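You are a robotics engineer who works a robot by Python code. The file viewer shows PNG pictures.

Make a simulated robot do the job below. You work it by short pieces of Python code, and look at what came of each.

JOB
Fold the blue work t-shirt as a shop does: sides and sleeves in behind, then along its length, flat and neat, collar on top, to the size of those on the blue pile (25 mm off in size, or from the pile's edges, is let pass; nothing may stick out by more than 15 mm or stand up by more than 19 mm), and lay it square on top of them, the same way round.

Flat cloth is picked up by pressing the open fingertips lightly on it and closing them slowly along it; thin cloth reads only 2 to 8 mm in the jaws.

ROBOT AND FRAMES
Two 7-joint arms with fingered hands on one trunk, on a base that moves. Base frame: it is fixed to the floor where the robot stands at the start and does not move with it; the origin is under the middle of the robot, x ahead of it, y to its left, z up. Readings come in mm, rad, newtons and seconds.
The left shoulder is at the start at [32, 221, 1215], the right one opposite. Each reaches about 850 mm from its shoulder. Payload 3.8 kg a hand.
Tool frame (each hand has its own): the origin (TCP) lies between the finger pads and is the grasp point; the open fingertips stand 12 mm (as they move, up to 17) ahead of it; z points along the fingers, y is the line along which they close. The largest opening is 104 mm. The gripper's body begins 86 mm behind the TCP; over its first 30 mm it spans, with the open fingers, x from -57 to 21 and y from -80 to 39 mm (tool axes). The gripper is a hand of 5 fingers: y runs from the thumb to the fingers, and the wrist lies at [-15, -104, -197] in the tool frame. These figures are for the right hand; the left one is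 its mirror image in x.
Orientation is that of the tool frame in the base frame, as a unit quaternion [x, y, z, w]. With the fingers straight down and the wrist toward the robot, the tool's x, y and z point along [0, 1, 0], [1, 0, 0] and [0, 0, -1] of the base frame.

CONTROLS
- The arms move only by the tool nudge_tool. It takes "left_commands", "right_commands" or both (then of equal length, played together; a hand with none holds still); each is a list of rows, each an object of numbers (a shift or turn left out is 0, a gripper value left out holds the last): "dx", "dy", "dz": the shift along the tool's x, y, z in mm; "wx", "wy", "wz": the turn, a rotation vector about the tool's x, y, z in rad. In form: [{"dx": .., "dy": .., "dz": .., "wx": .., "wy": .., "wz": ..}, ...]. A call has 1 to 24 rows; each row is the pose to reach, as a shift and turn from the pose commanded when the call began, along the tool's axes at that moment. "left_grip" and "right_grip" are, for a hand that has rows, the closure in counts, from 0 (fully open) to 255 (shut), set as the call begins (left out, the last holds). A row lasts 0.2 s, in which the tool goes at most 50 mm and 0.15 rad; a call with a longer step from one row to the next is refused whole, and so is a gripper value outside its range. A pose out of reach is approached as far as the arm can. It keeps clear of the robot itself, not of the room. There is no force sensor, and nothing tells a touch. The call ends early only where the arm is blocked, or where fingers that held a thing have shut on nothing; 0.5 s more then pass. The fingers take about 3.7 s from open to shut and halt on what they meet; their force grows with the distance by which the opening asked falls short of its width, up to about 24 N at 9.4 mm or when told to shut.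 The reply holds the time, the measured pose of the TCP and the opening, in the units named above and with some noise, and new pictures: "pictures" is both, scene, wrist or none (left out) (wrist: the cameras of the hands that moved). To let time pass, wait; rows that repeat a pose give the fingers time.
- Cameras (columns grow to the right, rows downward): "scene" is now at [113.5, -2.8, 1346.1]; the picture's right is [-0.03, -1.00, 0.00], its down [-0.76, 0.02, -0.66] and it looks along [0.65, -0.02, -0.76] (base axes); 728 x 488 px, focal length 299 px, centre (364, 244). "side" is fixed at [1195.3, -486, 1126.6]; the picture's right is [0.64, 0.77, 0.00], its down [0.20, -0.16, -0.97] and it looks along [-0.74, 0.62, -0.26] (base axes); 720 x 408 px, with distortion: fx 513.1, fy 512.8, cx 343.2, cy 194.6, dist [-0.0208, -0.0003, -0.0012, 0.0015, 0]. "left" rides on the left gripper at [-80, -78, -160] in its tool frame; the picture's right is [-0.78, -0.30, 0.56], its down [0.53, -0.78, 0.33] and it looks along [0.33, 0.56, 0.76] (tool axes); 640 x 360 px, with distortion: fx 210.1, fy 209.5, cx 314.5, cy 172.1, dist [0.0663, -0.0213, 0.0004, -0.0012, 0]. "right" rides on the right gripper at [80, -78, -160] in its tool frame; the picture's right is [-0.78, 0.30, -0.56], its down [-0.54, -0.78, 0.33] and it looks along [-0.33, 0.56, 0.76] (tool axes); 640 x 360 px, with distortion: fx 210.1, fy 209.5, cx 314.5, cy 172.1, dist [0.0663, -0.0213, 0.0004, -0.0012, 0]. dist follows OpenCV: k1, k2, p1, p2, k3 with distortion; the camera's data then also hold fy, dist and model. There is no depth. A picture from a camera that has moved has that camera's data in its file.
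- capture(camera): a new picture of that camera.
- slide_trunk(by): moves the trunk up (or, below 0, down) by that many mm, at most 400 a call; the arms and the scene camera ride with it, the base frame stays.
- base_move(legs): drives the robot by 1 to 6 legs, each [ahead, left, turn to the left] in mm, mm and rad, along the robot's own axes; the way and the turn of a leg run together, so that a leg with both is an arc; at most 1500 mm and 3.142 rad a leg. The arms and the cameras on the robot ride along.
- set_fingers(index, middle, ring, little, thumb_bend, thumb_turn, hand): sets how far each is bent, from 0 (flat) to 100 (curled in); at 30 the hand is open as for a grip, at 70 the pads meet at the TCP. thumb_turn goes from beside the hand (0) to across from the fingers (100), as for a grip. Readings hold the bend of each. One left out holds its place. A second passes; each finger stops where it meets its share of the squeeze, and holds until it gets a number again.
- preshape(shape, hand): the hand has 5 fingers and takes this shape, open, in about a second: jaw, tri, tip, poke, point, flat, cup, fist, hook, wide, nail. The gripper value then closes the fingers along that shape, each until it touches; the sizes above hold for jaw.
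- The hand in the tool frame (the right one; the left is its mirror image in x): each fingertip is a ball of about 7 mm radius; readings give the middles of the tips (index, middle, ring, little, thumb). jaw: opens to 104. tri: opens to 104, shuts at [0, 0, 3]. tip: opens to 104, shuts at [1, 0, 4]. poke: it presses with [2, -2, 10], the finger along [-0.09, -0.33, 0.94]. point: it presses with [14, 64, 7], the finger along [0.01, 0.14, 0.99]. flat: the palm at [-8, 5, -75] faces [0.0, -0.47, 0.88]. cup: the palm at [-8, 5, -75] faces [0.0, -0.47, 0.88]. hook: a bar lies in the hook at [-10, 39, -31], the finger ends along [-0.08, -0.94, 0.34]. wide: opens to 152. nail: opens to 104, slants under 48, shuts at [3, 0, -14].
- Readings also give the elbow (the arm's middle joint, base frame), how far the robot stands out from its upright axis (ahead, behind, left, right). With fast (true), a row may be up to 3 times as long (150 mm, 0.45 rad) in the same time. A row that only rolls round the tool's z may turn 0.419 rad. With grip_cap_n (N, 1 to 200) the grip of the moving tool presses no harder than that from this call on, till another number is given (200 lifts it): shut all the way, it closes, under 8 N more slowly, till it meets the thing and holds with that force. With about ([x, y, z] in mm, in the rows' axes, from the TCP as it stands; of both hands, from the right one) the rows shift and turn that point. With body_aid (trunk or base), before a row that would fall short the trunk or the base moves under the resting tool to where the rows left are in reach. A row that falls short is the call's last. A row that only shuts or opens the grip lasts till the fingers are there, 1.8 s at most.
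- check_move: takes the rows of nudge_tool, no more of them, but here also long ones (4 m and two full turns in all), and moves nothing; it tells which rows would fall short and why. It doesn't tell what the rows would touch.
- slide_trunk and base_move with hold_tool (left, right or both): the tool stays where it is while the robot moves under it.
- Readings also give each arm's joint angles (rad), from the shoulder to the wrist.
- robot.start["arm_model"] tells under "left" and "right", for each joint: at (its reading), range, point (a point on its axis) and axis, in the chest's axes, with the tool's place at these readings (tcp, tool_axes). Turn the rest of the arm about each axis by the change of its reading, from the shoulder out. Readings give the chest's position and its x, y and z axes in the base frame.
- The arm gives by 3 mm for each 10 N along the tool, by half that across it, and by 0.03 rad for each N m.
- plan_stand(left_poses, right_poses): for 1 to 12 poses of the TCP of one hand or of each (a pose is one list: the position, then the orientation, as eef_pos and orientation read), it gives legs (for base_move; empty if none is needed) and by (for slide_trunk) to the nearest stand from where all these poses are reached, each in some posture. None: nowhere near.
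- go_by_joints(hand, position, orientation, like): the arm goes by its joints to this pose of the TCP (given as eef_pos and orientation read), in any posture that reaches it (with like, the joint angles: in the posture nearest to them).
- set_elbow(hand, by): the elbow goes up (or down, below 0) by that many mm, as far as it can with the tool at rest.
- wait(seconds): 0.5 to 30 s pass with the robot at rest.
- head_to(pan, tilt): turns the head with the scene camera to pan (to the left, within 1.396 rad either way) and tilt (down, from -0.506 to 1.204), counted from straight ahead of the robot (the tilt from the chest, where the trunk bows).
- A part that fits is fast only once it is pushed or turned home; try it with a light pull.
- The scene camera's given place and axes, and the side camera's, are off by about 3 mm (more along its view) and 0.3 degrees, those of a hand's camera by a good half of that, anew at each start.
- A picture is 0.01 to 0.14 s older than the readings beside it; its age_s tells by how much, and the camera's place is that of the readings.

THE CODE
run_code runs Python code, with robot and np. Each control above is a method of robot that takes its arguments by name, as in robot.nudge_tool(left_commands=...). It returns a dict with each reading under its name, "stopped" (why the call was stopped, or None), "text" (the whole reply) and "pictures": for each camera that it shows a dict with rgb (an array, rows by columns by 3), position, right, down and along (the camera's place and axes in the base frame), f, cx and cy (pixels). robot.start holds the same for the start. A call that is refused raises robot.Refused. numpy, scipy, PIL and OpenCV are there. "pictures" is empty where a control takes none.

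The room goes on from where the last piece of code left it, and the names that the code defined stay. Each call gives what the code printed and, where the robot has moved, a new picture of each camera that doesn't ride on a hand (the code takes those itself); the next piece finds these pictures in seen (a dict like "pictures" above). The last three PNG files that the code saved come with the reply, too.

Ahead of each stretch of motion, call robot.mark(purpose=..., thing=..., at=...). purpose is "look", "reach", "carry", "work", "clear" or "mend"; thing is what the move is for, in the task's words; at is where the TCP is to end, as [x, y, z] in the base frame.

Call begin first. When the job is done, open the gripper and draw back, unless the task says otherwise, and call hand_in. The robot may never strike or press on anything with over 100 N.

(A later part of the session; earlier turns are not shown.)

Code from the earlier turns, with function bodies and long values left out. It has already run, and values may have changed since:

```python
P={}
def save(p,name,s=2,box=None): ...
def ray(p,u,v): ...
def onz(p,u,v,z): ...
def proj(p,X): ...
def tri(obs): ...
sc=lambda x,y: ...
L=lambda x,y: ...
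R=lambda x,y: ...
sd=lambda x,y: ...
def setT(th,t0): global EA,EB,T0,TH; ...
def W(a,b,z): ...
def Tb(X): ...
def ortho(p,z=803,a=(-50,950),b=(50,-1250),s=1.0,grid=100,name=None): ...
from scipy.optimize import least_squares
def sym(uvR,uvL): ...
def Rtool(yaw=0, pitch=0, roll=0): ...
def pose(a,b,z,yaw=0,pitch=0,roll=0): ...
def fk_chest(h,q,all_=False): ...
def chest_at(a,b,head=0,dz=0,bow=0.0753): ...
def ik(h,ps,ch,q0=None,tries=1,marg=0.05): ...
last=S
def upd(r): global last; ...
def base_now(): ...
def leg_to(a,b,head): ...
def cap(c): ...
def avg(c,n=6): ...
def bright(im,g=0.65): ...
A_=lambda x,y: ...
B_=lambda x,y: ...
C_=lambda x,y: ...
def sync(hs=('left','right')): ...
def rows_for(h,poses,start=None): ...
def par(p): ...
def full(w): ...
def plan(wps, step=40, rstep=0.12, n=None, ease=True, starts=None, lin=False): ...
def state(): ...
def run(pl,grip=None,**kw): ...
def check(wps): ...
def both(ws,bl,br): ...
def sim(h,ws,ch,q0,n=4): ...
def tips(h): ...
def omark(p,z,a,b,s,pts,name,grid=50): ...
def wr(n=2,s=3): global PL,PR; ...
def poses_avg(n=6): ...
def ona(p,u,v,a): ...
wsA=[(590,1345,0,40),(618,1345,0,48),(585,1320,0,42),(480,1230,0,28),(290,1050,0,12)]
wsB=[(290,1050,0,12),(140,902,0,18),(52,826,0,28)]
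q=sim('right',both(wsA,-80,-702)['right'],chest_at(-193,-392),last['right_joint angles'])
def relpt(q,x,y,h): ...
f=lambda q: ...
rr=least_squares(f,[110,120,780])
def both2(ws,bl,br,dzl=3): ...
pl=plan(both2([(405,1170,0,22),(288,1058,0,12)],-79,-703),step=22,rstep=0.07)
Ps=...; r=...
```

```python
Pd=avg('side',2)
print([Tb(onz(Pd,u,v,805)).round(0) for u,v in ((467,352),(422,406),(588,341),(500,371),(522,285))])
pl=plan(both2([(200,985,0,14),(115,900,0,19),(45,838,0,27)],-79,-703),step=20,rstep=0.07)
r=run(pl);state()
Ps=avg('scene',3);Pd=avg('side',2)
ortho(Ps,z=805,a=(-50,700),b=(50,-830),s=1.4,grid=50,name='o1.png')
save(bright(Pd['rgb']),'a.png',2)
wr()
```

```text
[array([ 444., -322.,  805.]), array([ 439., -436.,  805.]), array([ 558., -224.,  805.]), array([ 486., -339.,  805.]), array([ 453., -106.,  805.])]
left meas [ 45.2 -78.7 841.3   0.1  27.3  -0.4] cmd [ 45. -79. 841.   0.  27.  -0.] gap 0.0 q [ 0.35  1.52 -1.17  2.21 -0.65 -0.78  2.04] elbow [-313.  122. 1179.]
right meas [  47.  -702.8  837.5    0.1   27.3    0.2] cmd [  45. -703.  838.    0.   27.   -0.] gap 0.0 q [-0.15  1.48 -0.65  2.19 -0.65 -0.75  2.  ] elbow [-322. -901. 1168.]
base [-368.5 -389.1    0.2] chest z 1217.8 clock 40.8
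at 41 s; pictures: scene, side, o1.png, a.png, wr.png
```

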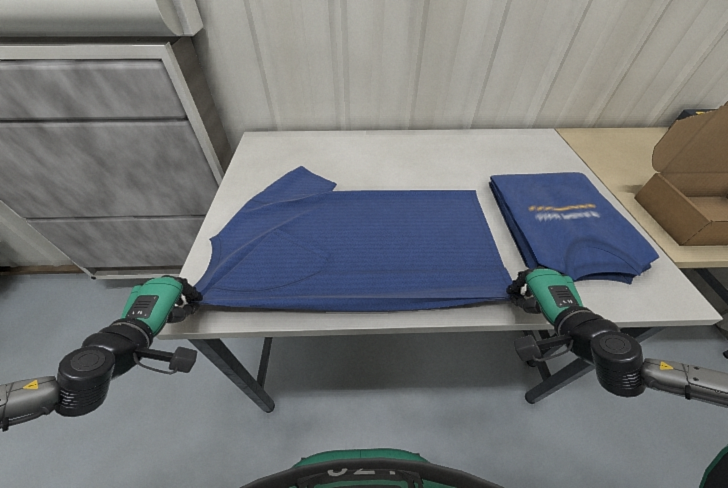

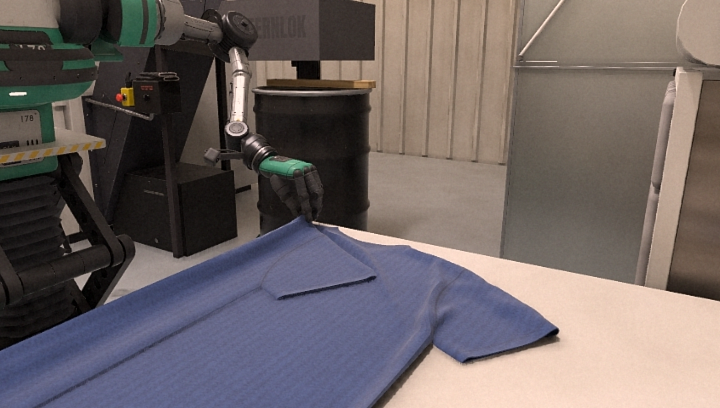

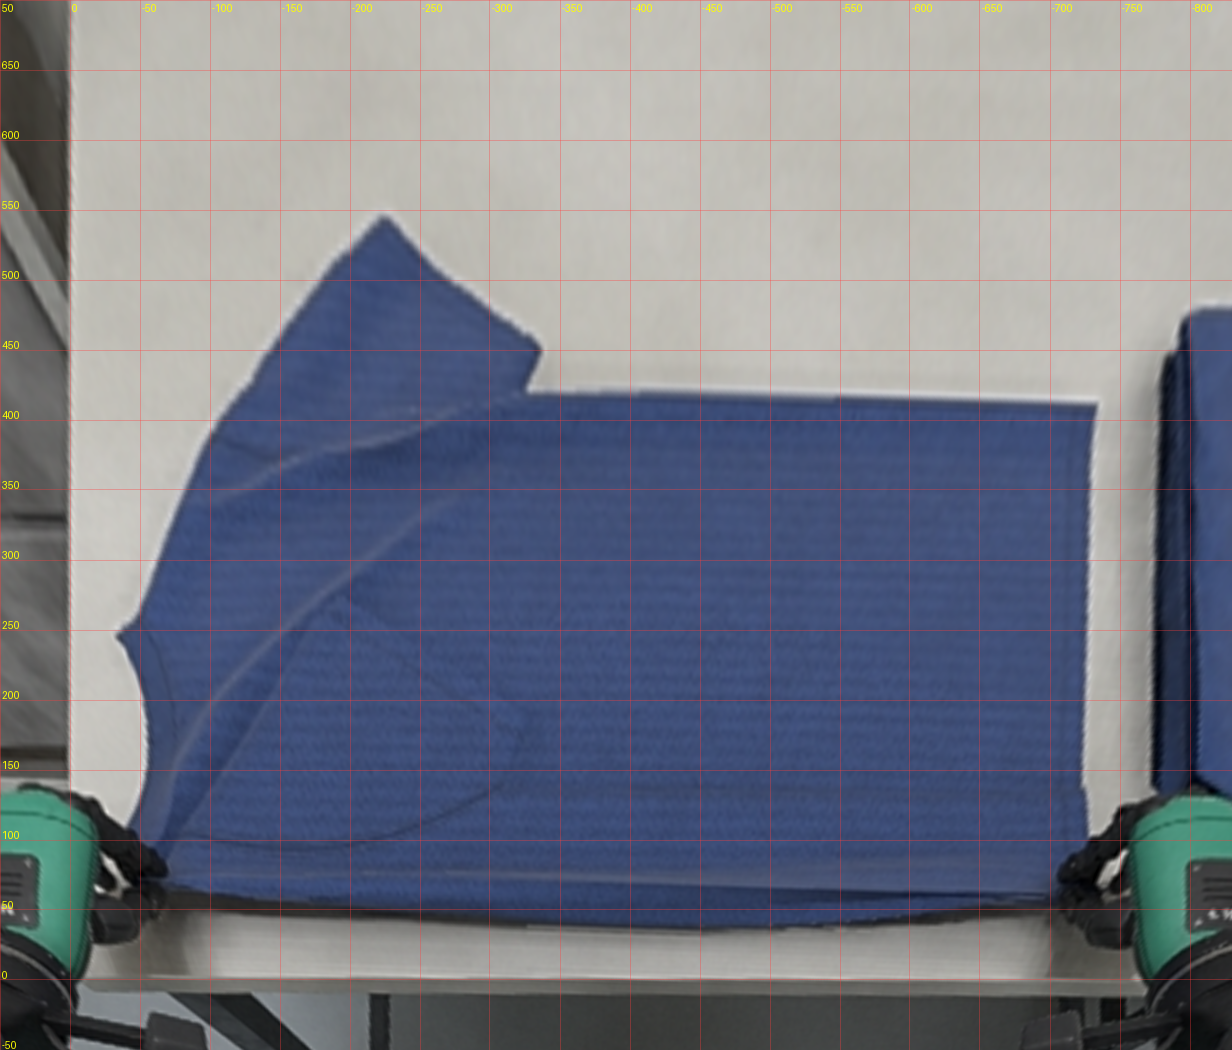

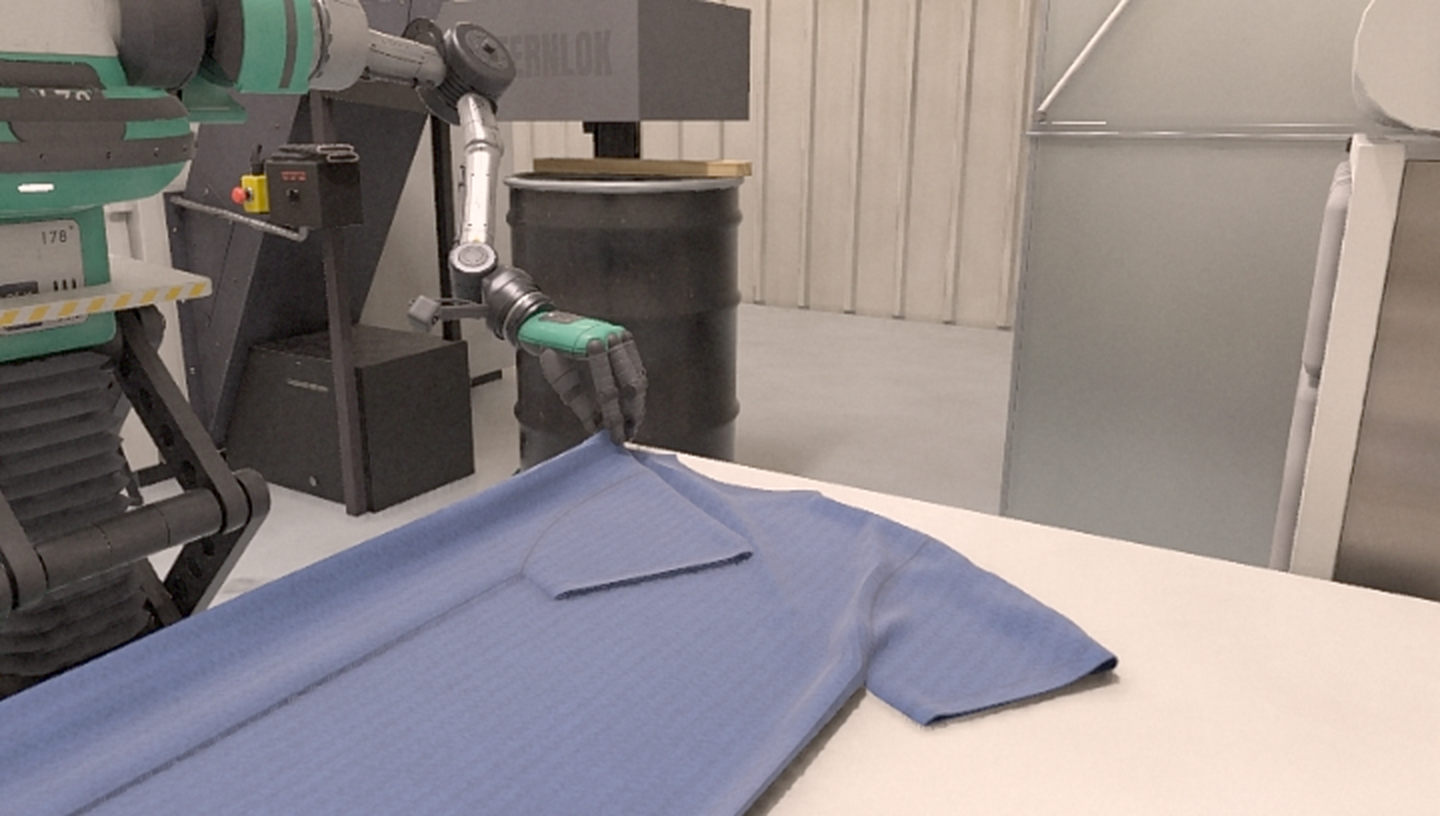

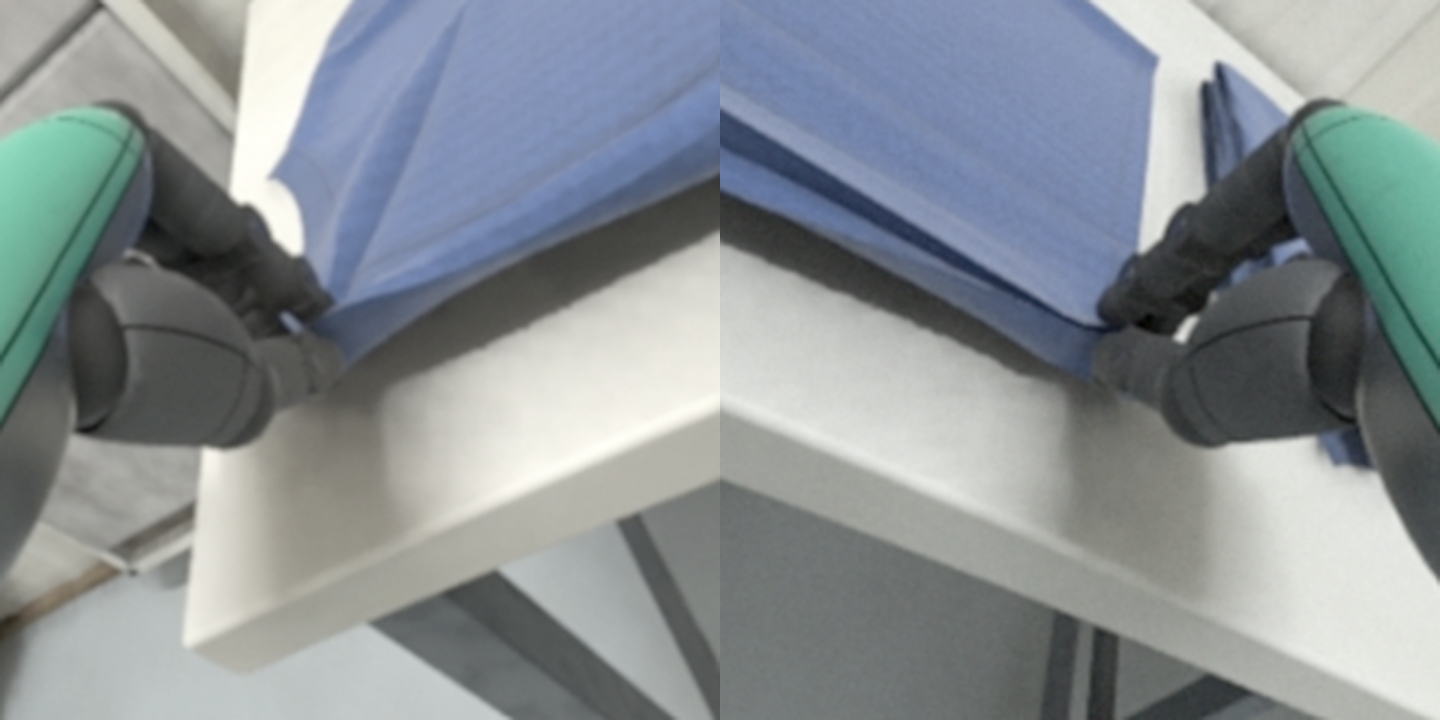

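```python
pl=plan(both2([(36,826,0,27)],-79,-703,4),n=3,ease=False)
r=run(pl);state()
robot.mark(purpose='clear',thing='blue work t-shirt, first fold',at=list(map(float,W(20,-712,880))))
pl={'left':[pose(36,-79,830,0,27)]*3+[pose(34,-79,831,0,27)]*2,'right':[pose(36,-703,826,0,27)]*3+[pose(34,-703,827,0,27)]*2}
r=run(pl,grip=178);state()
wr()
Ps=avg('scene',3)
ortho(Ps,z=805,a=(-50,700),b=(50,-830),s=1.4,grid=50,name='o1.png')
```

```text
left meas [ 36.1 -78.8 830.1   0.1  27.3  -0.4] cmd [ 36. -79. 830.   0.  27.  -0.] gap 0.0 q [ 0.33  1.51 -1.18  2.2  -0.7  -0.8   2.08] elbow [-313.  122. 1174.]
right meas [  37.6 -703.3  825.6    0.1   27.2    0.1] cmd [  36. -703.  826.    0.   27.   -0.] gap 0.0 q [-0.17  1.47 -0.67  2.18 -0.71 -0.76  2.04] elbow [-325. -900. 1163.]
base [-368.5 -389.1    0.2] chest z 1217.8 clock 42.0
left meas [ 34.5 -78.3 830.9   0.1  27.3  -0.4] cmd [ 34. -79. 831.   0.  27.  -0.] gap 32.0 q [ 0.33  1.52 -1.18  2.2  -0.7  -0.81  2.08] elbow [-314.  122. 1176.]
right meas [  35.6 -703.2  826.     0.1   27.2    0.1] cmd [  34. -703.  827.    0.   27.   -0.] gap 31.6 q [-0.18  1.48 -0.67  2.18 -0.71 -0.77  2.04] elbow [-324. -900. 1166.]
base [-368.5 -389.1    0.2] chest z 1217.7 clock 44.2
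at 44 s; pictures: scene, side, wr.png, o1.png
```

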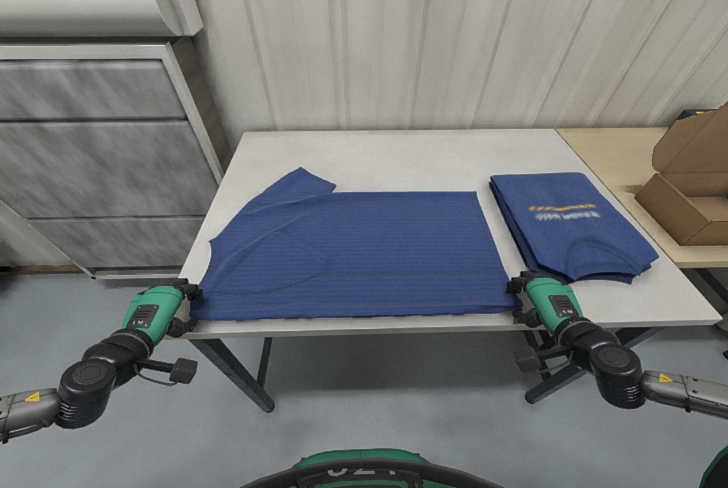

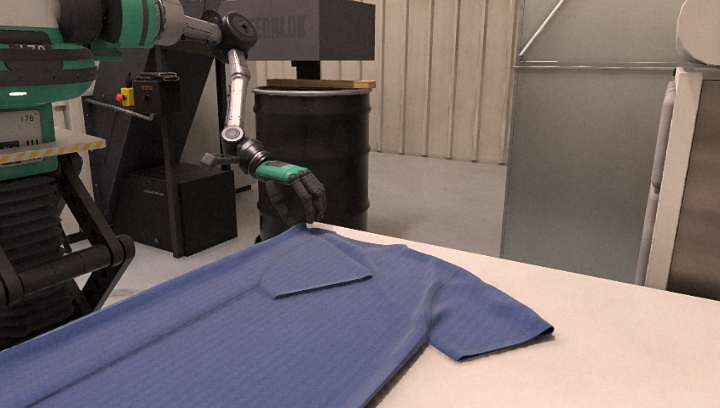

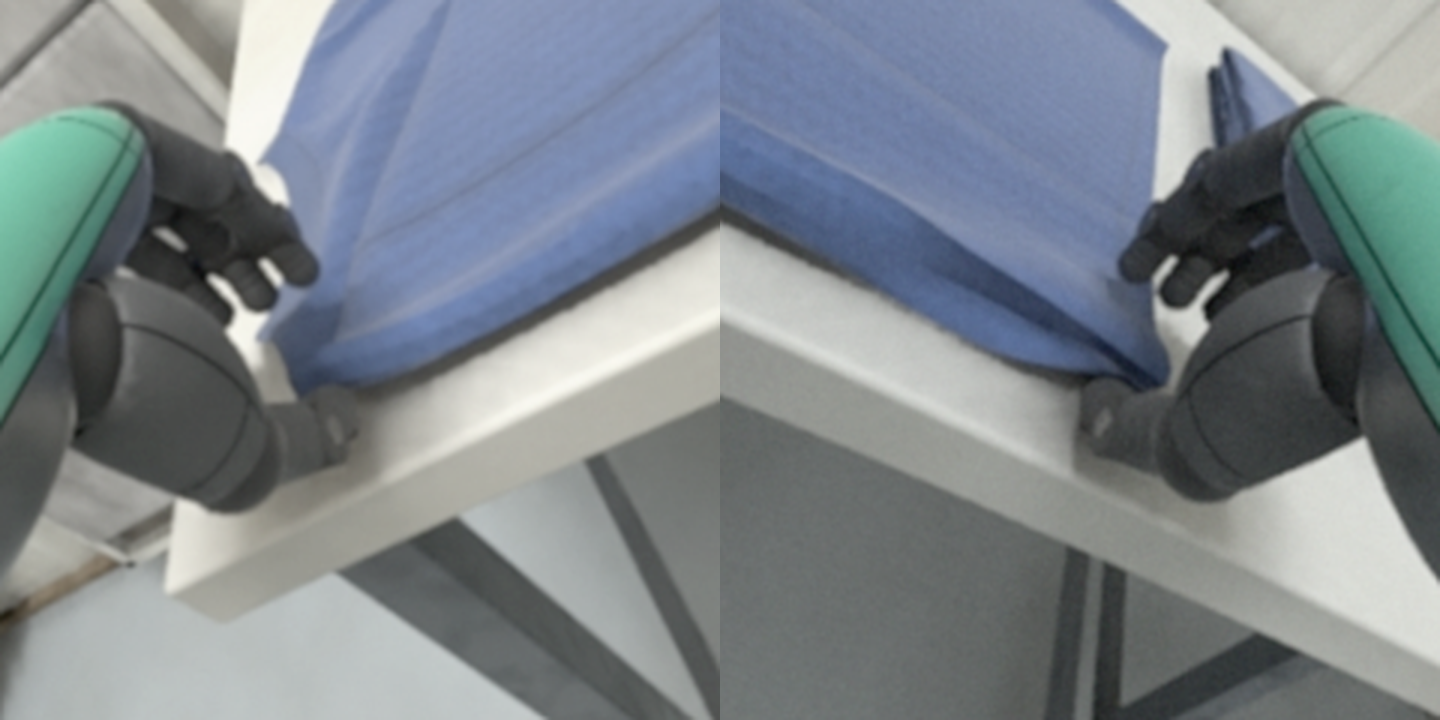

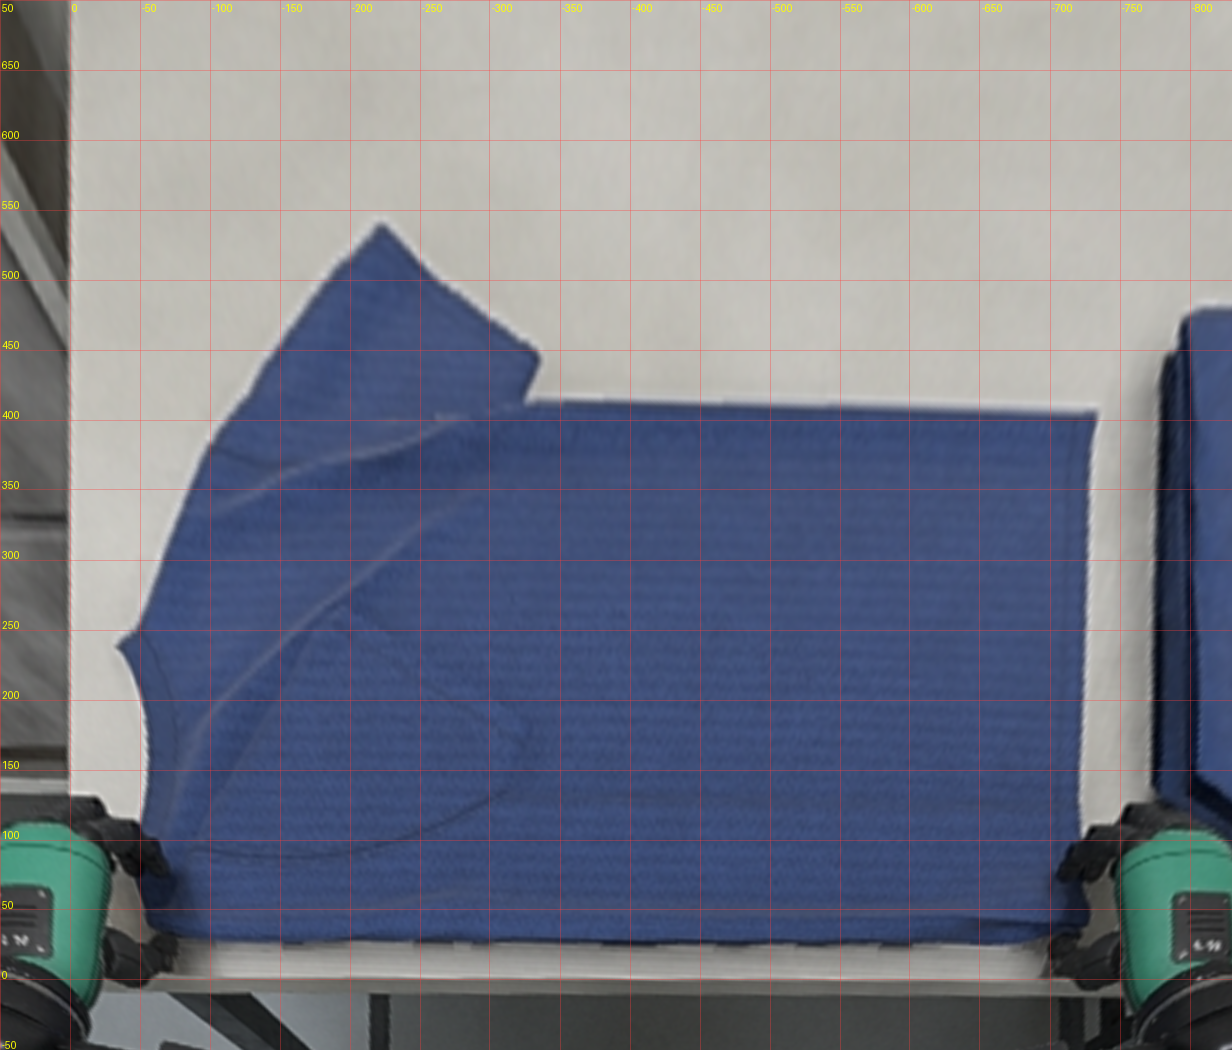

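```python
pl=plan({'left':[(16,-76,836,0,25),(20,-100,885,0,16),(100,-170,935,0,3)],'right':[(16,-706,832,0,25),(20,-710,881,0,16),(70,-708,915,0,3)]},step=28)
print(len(pl['left']))
r=run(pl,grip=165);state()
Ps=avg('scene',3);Pd=avg('side',2);PL=avg('left',2);PR=avg('right',2)
save(bright(Pd['rgb']),'a.png',2)
save(bright(PL['rgb']),'left.png',2);save(bright(PR['rgb']),'right.png',2)
ch=chest_at(-212,-455)
sim('left',[(300,-170,935),(497,-218,850),(497,-218,820),(440,-218,925),(300,-218,975,0,-3),(180,-218,935,0,-10),(125,-218,845,0,-3),(80,-218,830,0,-3)],ch,last['left_joint angles'])
sim('right',[(230,-708,915),(380,-712,850),(380,-712,815),(300,-712,875),(247,-712,835),(200,-712,825)],ch,last['right_joint angles'])
```

```text
9
left meas [ 100.2 -169.5  935.7   -0.     3.     0. ] cmd [ 100. -170.  935.   -0.    3.    0.] gap 36.3 q [ 0.78  1.17 -0.92  2.21  0.64 -1.21  1.02] elbow [-234.   91. 1123.]
right meas [  72.1 -707.6  913.2    0.2    3.     0. ] cmd [  70. -708.  915.   -0.    3.    0.] gap 37.1 q [-0.43  2.08 -0.05  2.21  0.56 -0.52  1.59] elbow [-242. -867. 1324.]
base [-368.5 -389.1    0.2] chest z 1218.1 clock 46.5
   [ 300. -170.  935.    0.    0.    0.] 0.0 [ 0.82  1.19 -0.88  1.98  0.84 -1.11  0.78]
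   [ 497. -218.  850.    0.    0.    0.] 0.0 [ 1.17  0.42 -1.07  0.77  0.84 -0.84  0.37]
   [ 497. -218.  820.    0.    0.    0.] 0.0 [ 1.15  0.36 -1.08  0.66  0.85 -0.76  0.33]
   [ 440. -218.  925.    0.    0.    0.] 0.0 [ 1.13  0.7  -1.04  1.33  0.81 -1.09  0.59]
   [ 300. -218.  975.    0.   -3.    0.] 0.0 [ 1.03  1.08 -0.97  1.99  0.9  -1.31  0.83]
   [ 180. -218.  935.    0.  -10.    0.] 0.0 [ 0.88  1.35 -1.01  2.33  0.93 -1.27  1.01]
   [ 125. -218.  845.    0.   -3.    0.] 0.0 [ 0.62  1.45 -1.21  2.44  0.36 -1.03  1.33]
   [  80. -218.  830.    0.   -3.    0.] 14.9 [-0.57  0.42  0.06  2.46  0.23 -1.23  0.3 ]
   [ 230. -708.  915.    0.    0.    0.] 0.0 [-0.63  2.25  0.21  2.24  0.67 -0.63  1.73]
   [ 380. -712.  850.    0.    0.    0.] 10.6 [-1.1   2.52  0.46  1.58  0.91 -0.36  1.56]
   [ 380. -712.  815.    0.    0.    0.] 35.0 [-1.1   2.52  0.39  1.62  0.65 -0.32  1.83]
   [ 300. -712.  875.    0.    0.    0.] 12.8 [-0.9   2.41  0.34  1.92  0.69 -0.49  1.77]
   [ 247. -712.  835.    0.    0.    0.] 0.0 [-1.01  2.26  0.37  2.05  0.42 -0.63  1.88]
   [ 200. -712.  825.    0.    0.    0.] 0.0 [-1.01  2.15  0.33  2.18  0.29 -0.73  1.91]
at 46 s; pictures: scene, side, a.png, left.png, right.png
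```

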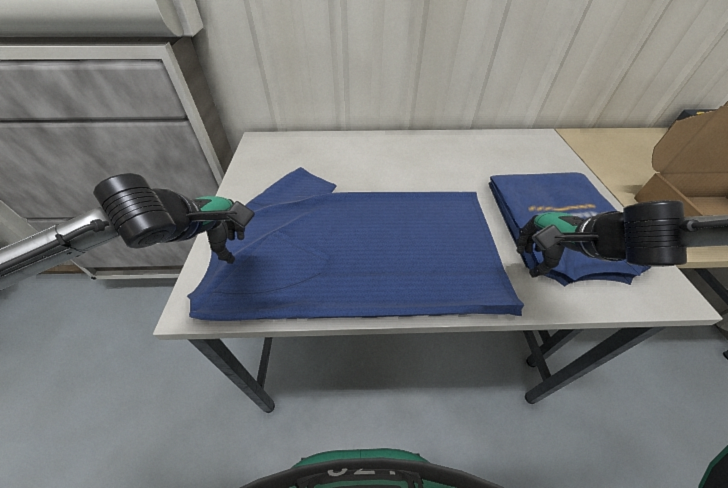

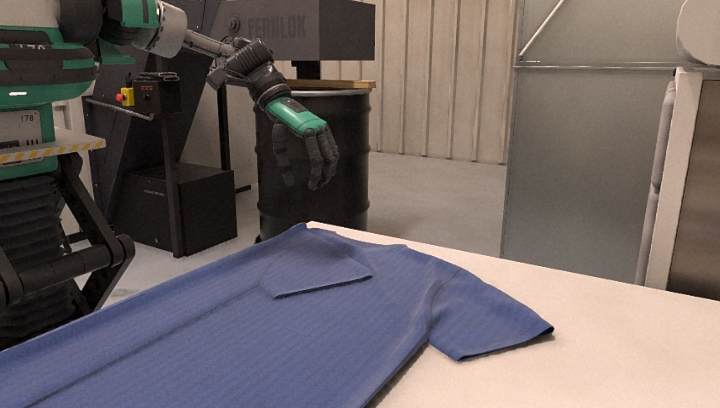

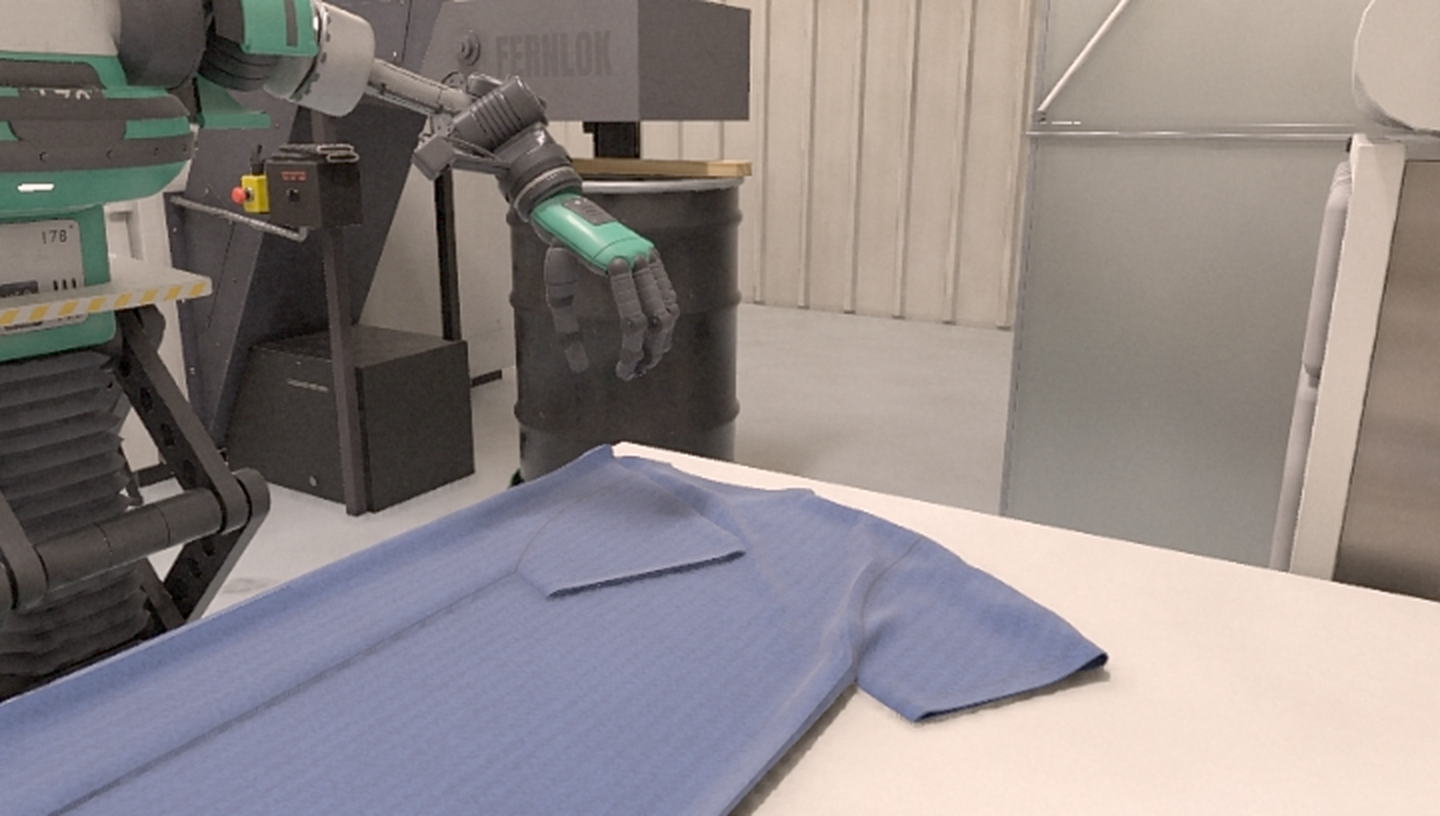

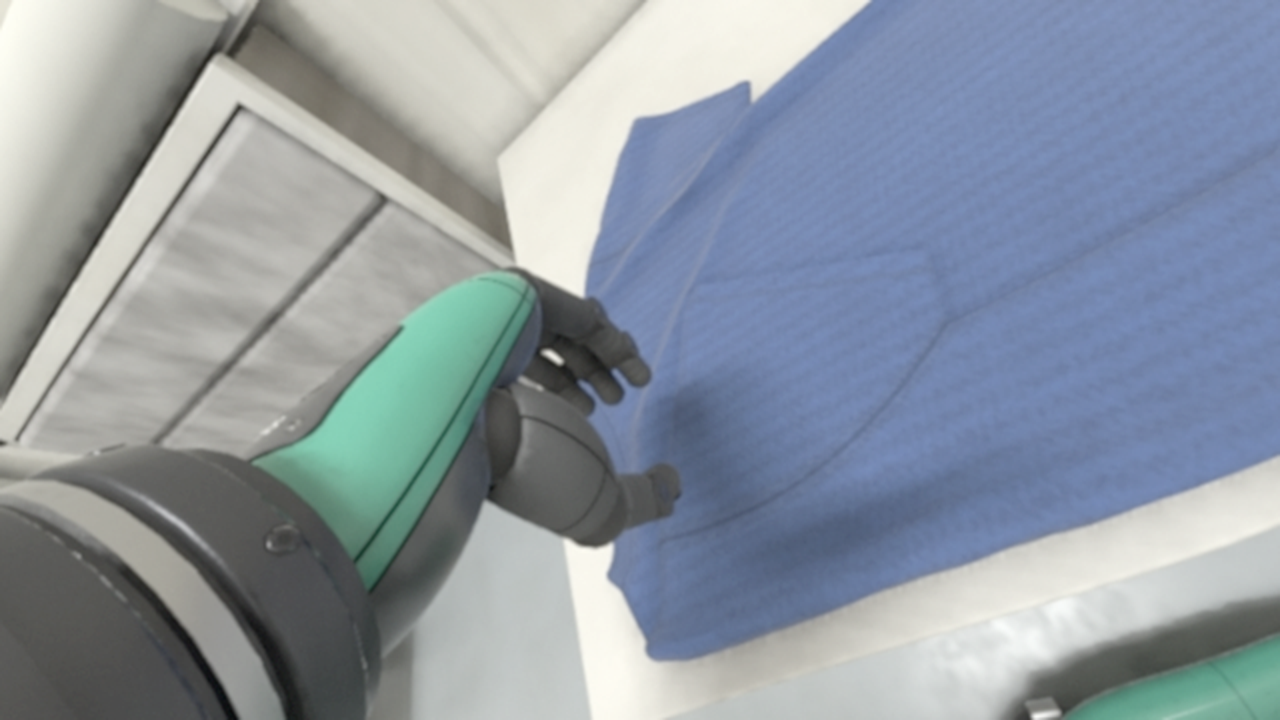

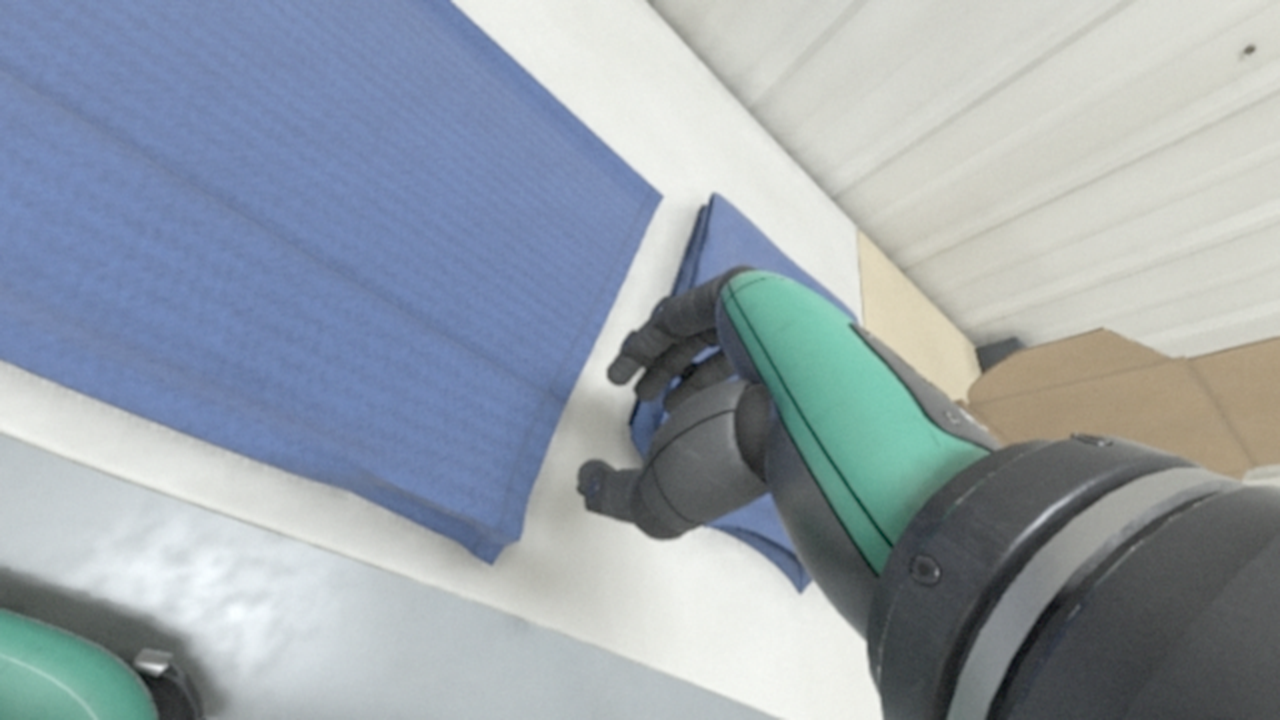

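```python
robot.mark(purpose='reach',thing='blue work t-shirt, far sleeve and far hem corner',at=list(map(float,W(500,-218,820))))
r=upd(robot.base_move(legs=[leg_to(-222,-445,0)]));sync();state()
check({'right':[(330,-712,880),(380,-712,850),(380,-712,815),(300,-712,875),(247,-712,835),(200,-712,825)]})
check({'left':[(450,-210,890),(500,-218,850),(500,-218,818),(440,-218,925),(300,-218,975,0,-3),(180,-218,935,0,-10),(125,-218,845,0,-3),(75,-218,830,0,-15)]})
```

```text
left meas [ 247.6 -226.9  935.9   -0.3    3.3   -0.1] cmd [ 247.6 -226.9  935.9   -0.3    3.3   -0.1] gap 36.3 q [ 0.77  1.17 -0.92  2.21  0.64 -1.21  1.02] elbow [ -84.   35. 1124.]
right meas [ 216.1 -766.   915.    -0.2    3.1    0. ] cmd [ 216.1 -766.   915.    -0.2    3.1    0. ] gap 37.1 q [-0.42  2.08 -0.06  2.21  0.56 -0.52  1.59] elbow [ -98. -924. 1324.]
base [-216.4 -447.5   -0.3] chest z 1218.4 clock 48.4
right hand would fall short: row 3 (row 3: joint 1, 2 at its end (1 is at the shoulder); short by 34.0 mm and 0.0 rad; another posture of the arm reaches the last pose; with body_aid the robot looks for a place from which the rows are in reach)
right fingertips at the last pose, as now bent (base frame): [[802.0, -480.0, 820.0], [808.0, -495.0, 820.0], [813.0, -512.0, 824.0], [820.0, -525.0, 836.0], [754.0, -501.0, 821.0]]
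every row is in reach
left fingertips at the last pose, as now bent (base frame): [[532.0, -61.0, 820.0], [527.0, -44.0, 820.0], [524.0, -29.0, 823.0], [524.0, -12.0, 834.0], [484.0, -70.0, 834.0]]
at 48 s; pictures: scene, side
```

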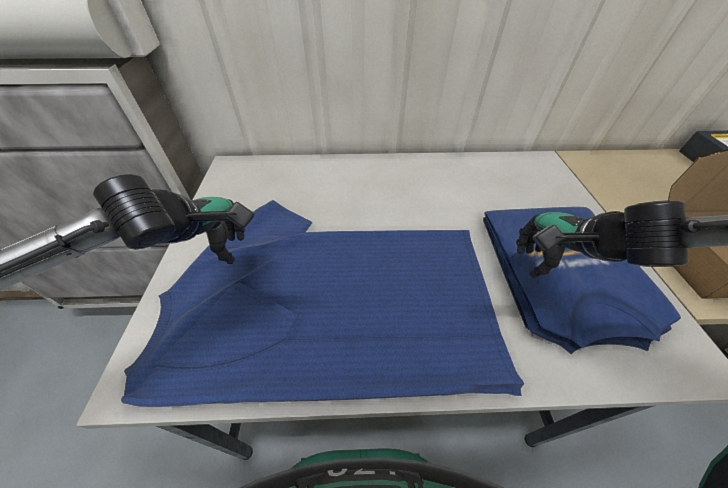

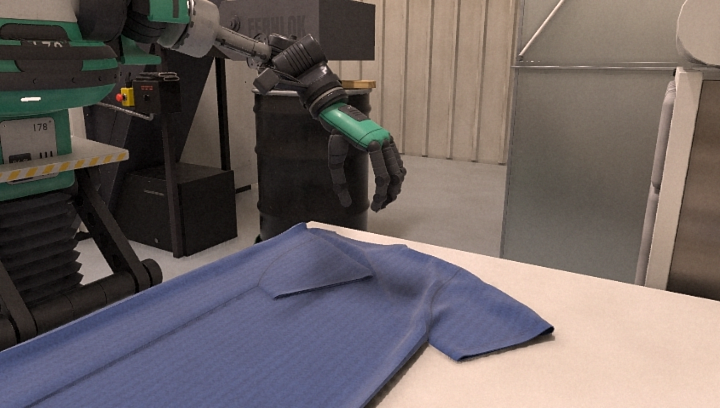

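```python
Ps=avg('scene',4)
ortho(Ps,z=806,a=(-30,600),b=(20,-800),s=1.7,grid=50,name='o1.png')
def chest_now(): return np.array(last['chest position']),np.array(last['chest axes']).T
def jpath(h,q1):
    pc,Rc=chest_now();q0=np.array(last[h+'_joint angles'])
    for t in np.linspace(0,1,7):
        x,R,pts=fk_chest(h,q0+(q1-q0)*t,True);print(round(t,2),Tb(pc+Rc@x).round(0),'elbow',Tb(pc+Rc@pts[3]).round(0))
tp=pose(372,-712,905)
e,qR=ik('right',tp,chest_now(),q0=[0.8,0.9,-0.7,1.6,0.8,-1.0,0.6]);print(e,qR);jpath('right',qR)
```

```text
0.0001427678117016682 [ 0.84041791  0.8277955  -0.7940178   1.59396919  0.72528948 -1.13499595  0.57688733]
0.0 [ 216. -766.  915.] elbow [-100. -923. 1325.]
0.17 [ 246. -842.  936.] elbow [-142. -947. 1285.]
0.33 [ 261. -888.  933.] elbow [-163. -958. 1231.]
0.5 [ 276. -895.  914.] elbow [-160. -954. 1173.]
0.67 [ 302. -862.  894.] elbow [-132. -938. 1123.]
0.83 [ 337. -797.  888.] elbow [ -86. -908. 1089.]
1.0 [ 372. -712.  905.] elbow [ -29. -868. 1077.]
at 48 s; pictures: o1.png
```

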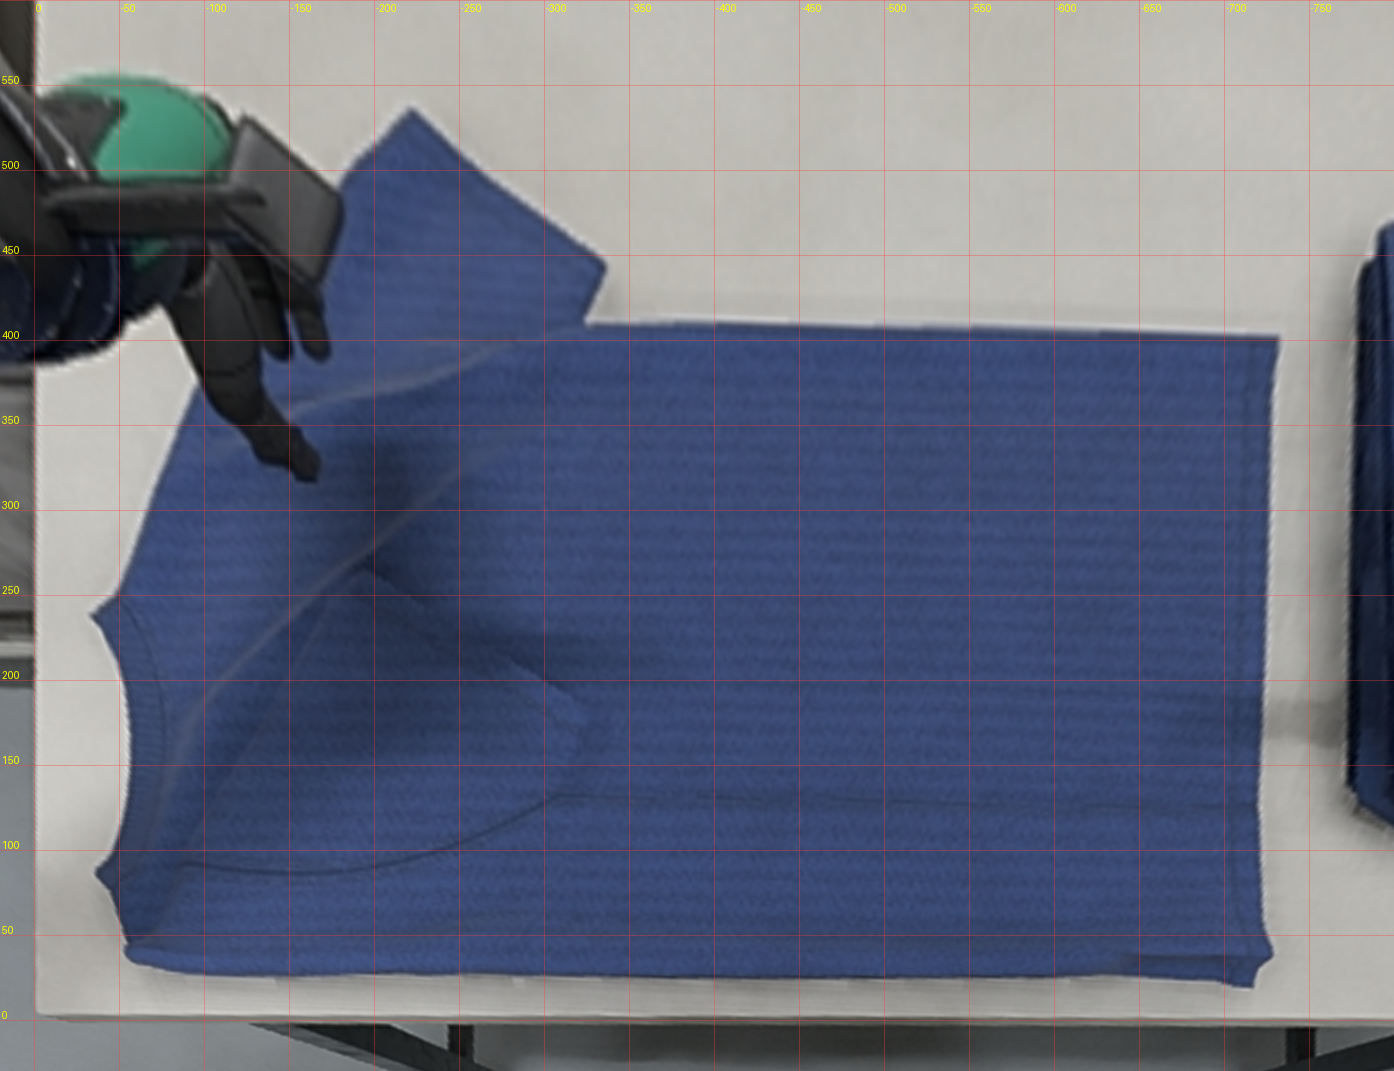

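```python
tp=pose(368,-712,912)
e,qR=ik('right',tp,chest_now(),q0=qR)
r=upd(robot.go_by_joints(hand='right',position=tp[:3],orientation=tp[3:],like=list(map(float,qR))))
sync(['right'])
pl=plan({'left':[(420,-218,905),(495,-214,850)],'right':[(373,-711,875),(375,-710,846)]},step=40)
r=run(pl);state()
PL=avg('left',3);PR=avg('right',3)
omark(PL,810,(300,620),(-60,-400),2.5,tips('left'),'a.png')
omark(PR,806,(200,520),(-500,-840),2.5,tips('right'),'b.png')
Pd=avg('side',2);save(bright(Pd['rgb']),'c.png',3,(330,150,720,408))
```

```text
left meas [ 496.5 -214.4  848.4   -0.2    0.1   -0.1] cmd [ 495. -214.  850.    0.   -0.    0.] gap 36.3 q [ 1.16  0.36 -0.98  0.7   0.79 -0.84  0.32] elbow [  72. -145. 1098.]
right meas [ 374.2 -710.5  846.    -0.    -0.1   -0.1] cmd [ 375. -710.  846.    0.   -0.    0.] gap 37.1 q [ 0.75  0.77 -0.79  1.51  0.64 -1.03  0.57] elbow [ -33. -856. 1053.]
base [-215.9 -447.7   -0.3] chest z 1218.6 clock 53.4
at 53 s; pictures: scene, side, a.png, b.png, c.png
```

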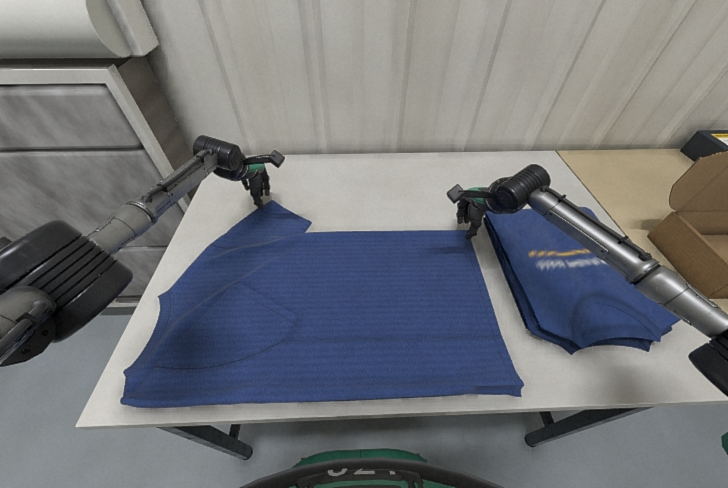

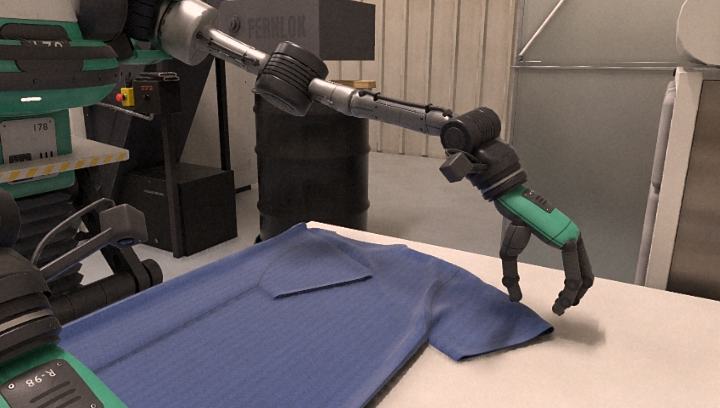

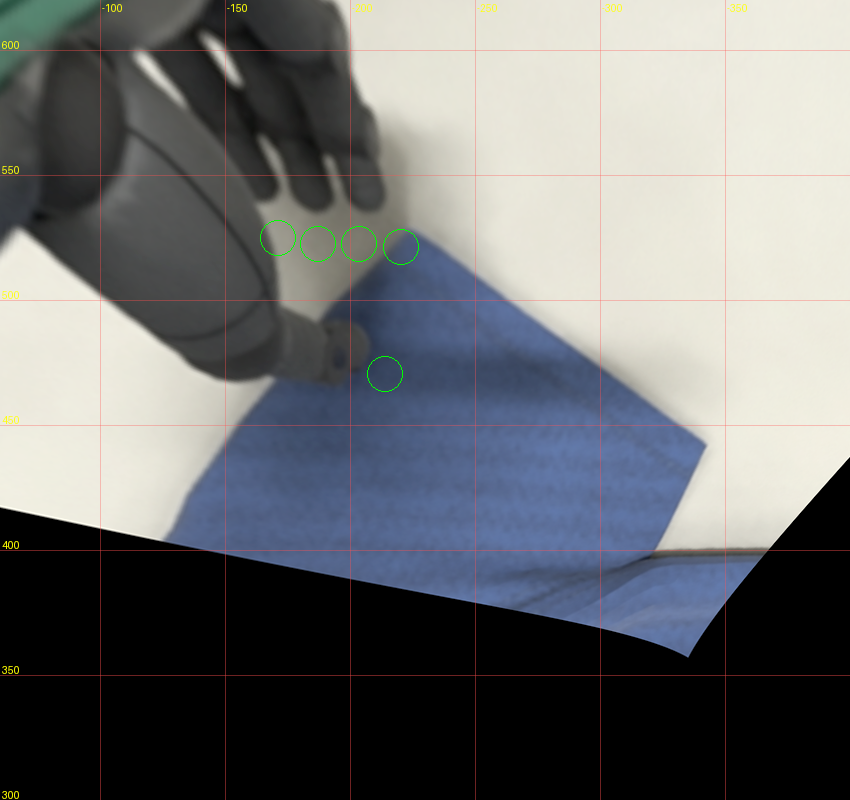

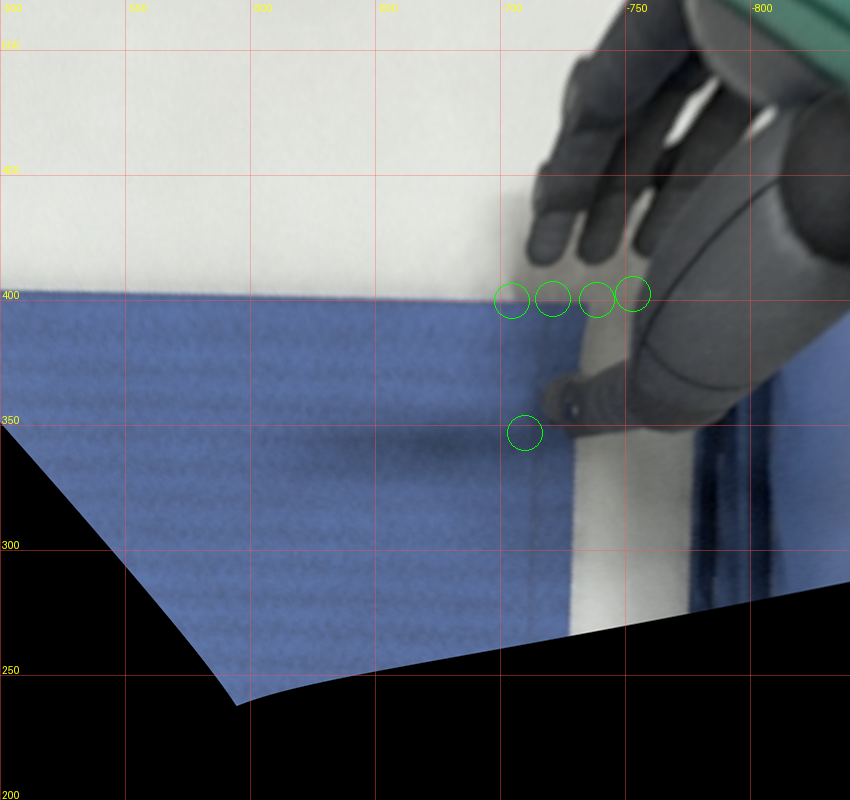

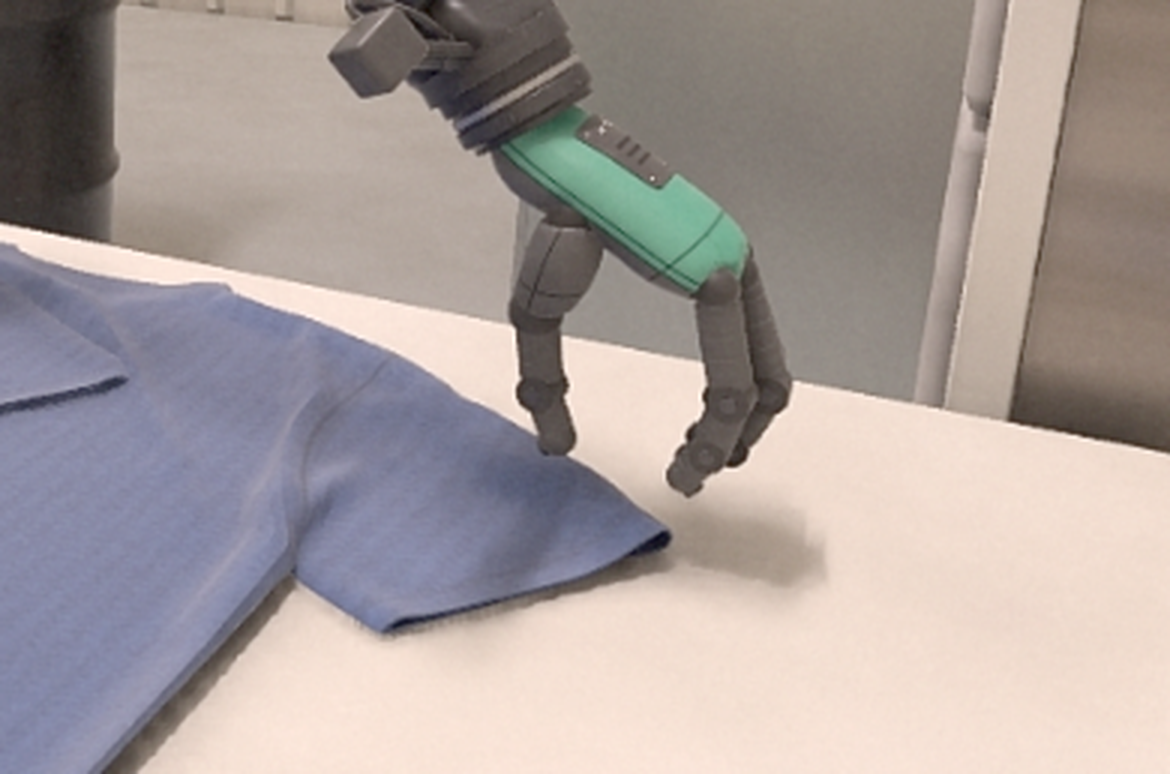

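```python
pl=plan({'left':[(490,-219,828),(490,-219,817)],'right':[(372,-713,825),(372,-713,813)]},step=9)
r=run(pl);state();wr()
```

```text
left meas [ 492.3 -219.9  821.7   -0.2    0.1   -0.3] cmd [ 490. -219.  817.    0.   -0.    0.] gap 36.7 q [ 1.13  0.32 -0.98  0.62  0.78 -0.77  0.31] elbow [  71. -159. 1090.]
right meas [ 370.8 -712.9  816.9   -0.    -0.1    0.1] cmd [ 372. -713.  813.    0.   -0.    0.] gap 37.4 q [ 0.71  0.74 -0.8   1.46  0.62 -0.96  0.56] elbow [ -37. -850. 1045.]
base [-216.  -447.7   -0.3] chest z 1218.6 clock 55.1
at 55 s; pictures: scene, side, wr.png
```

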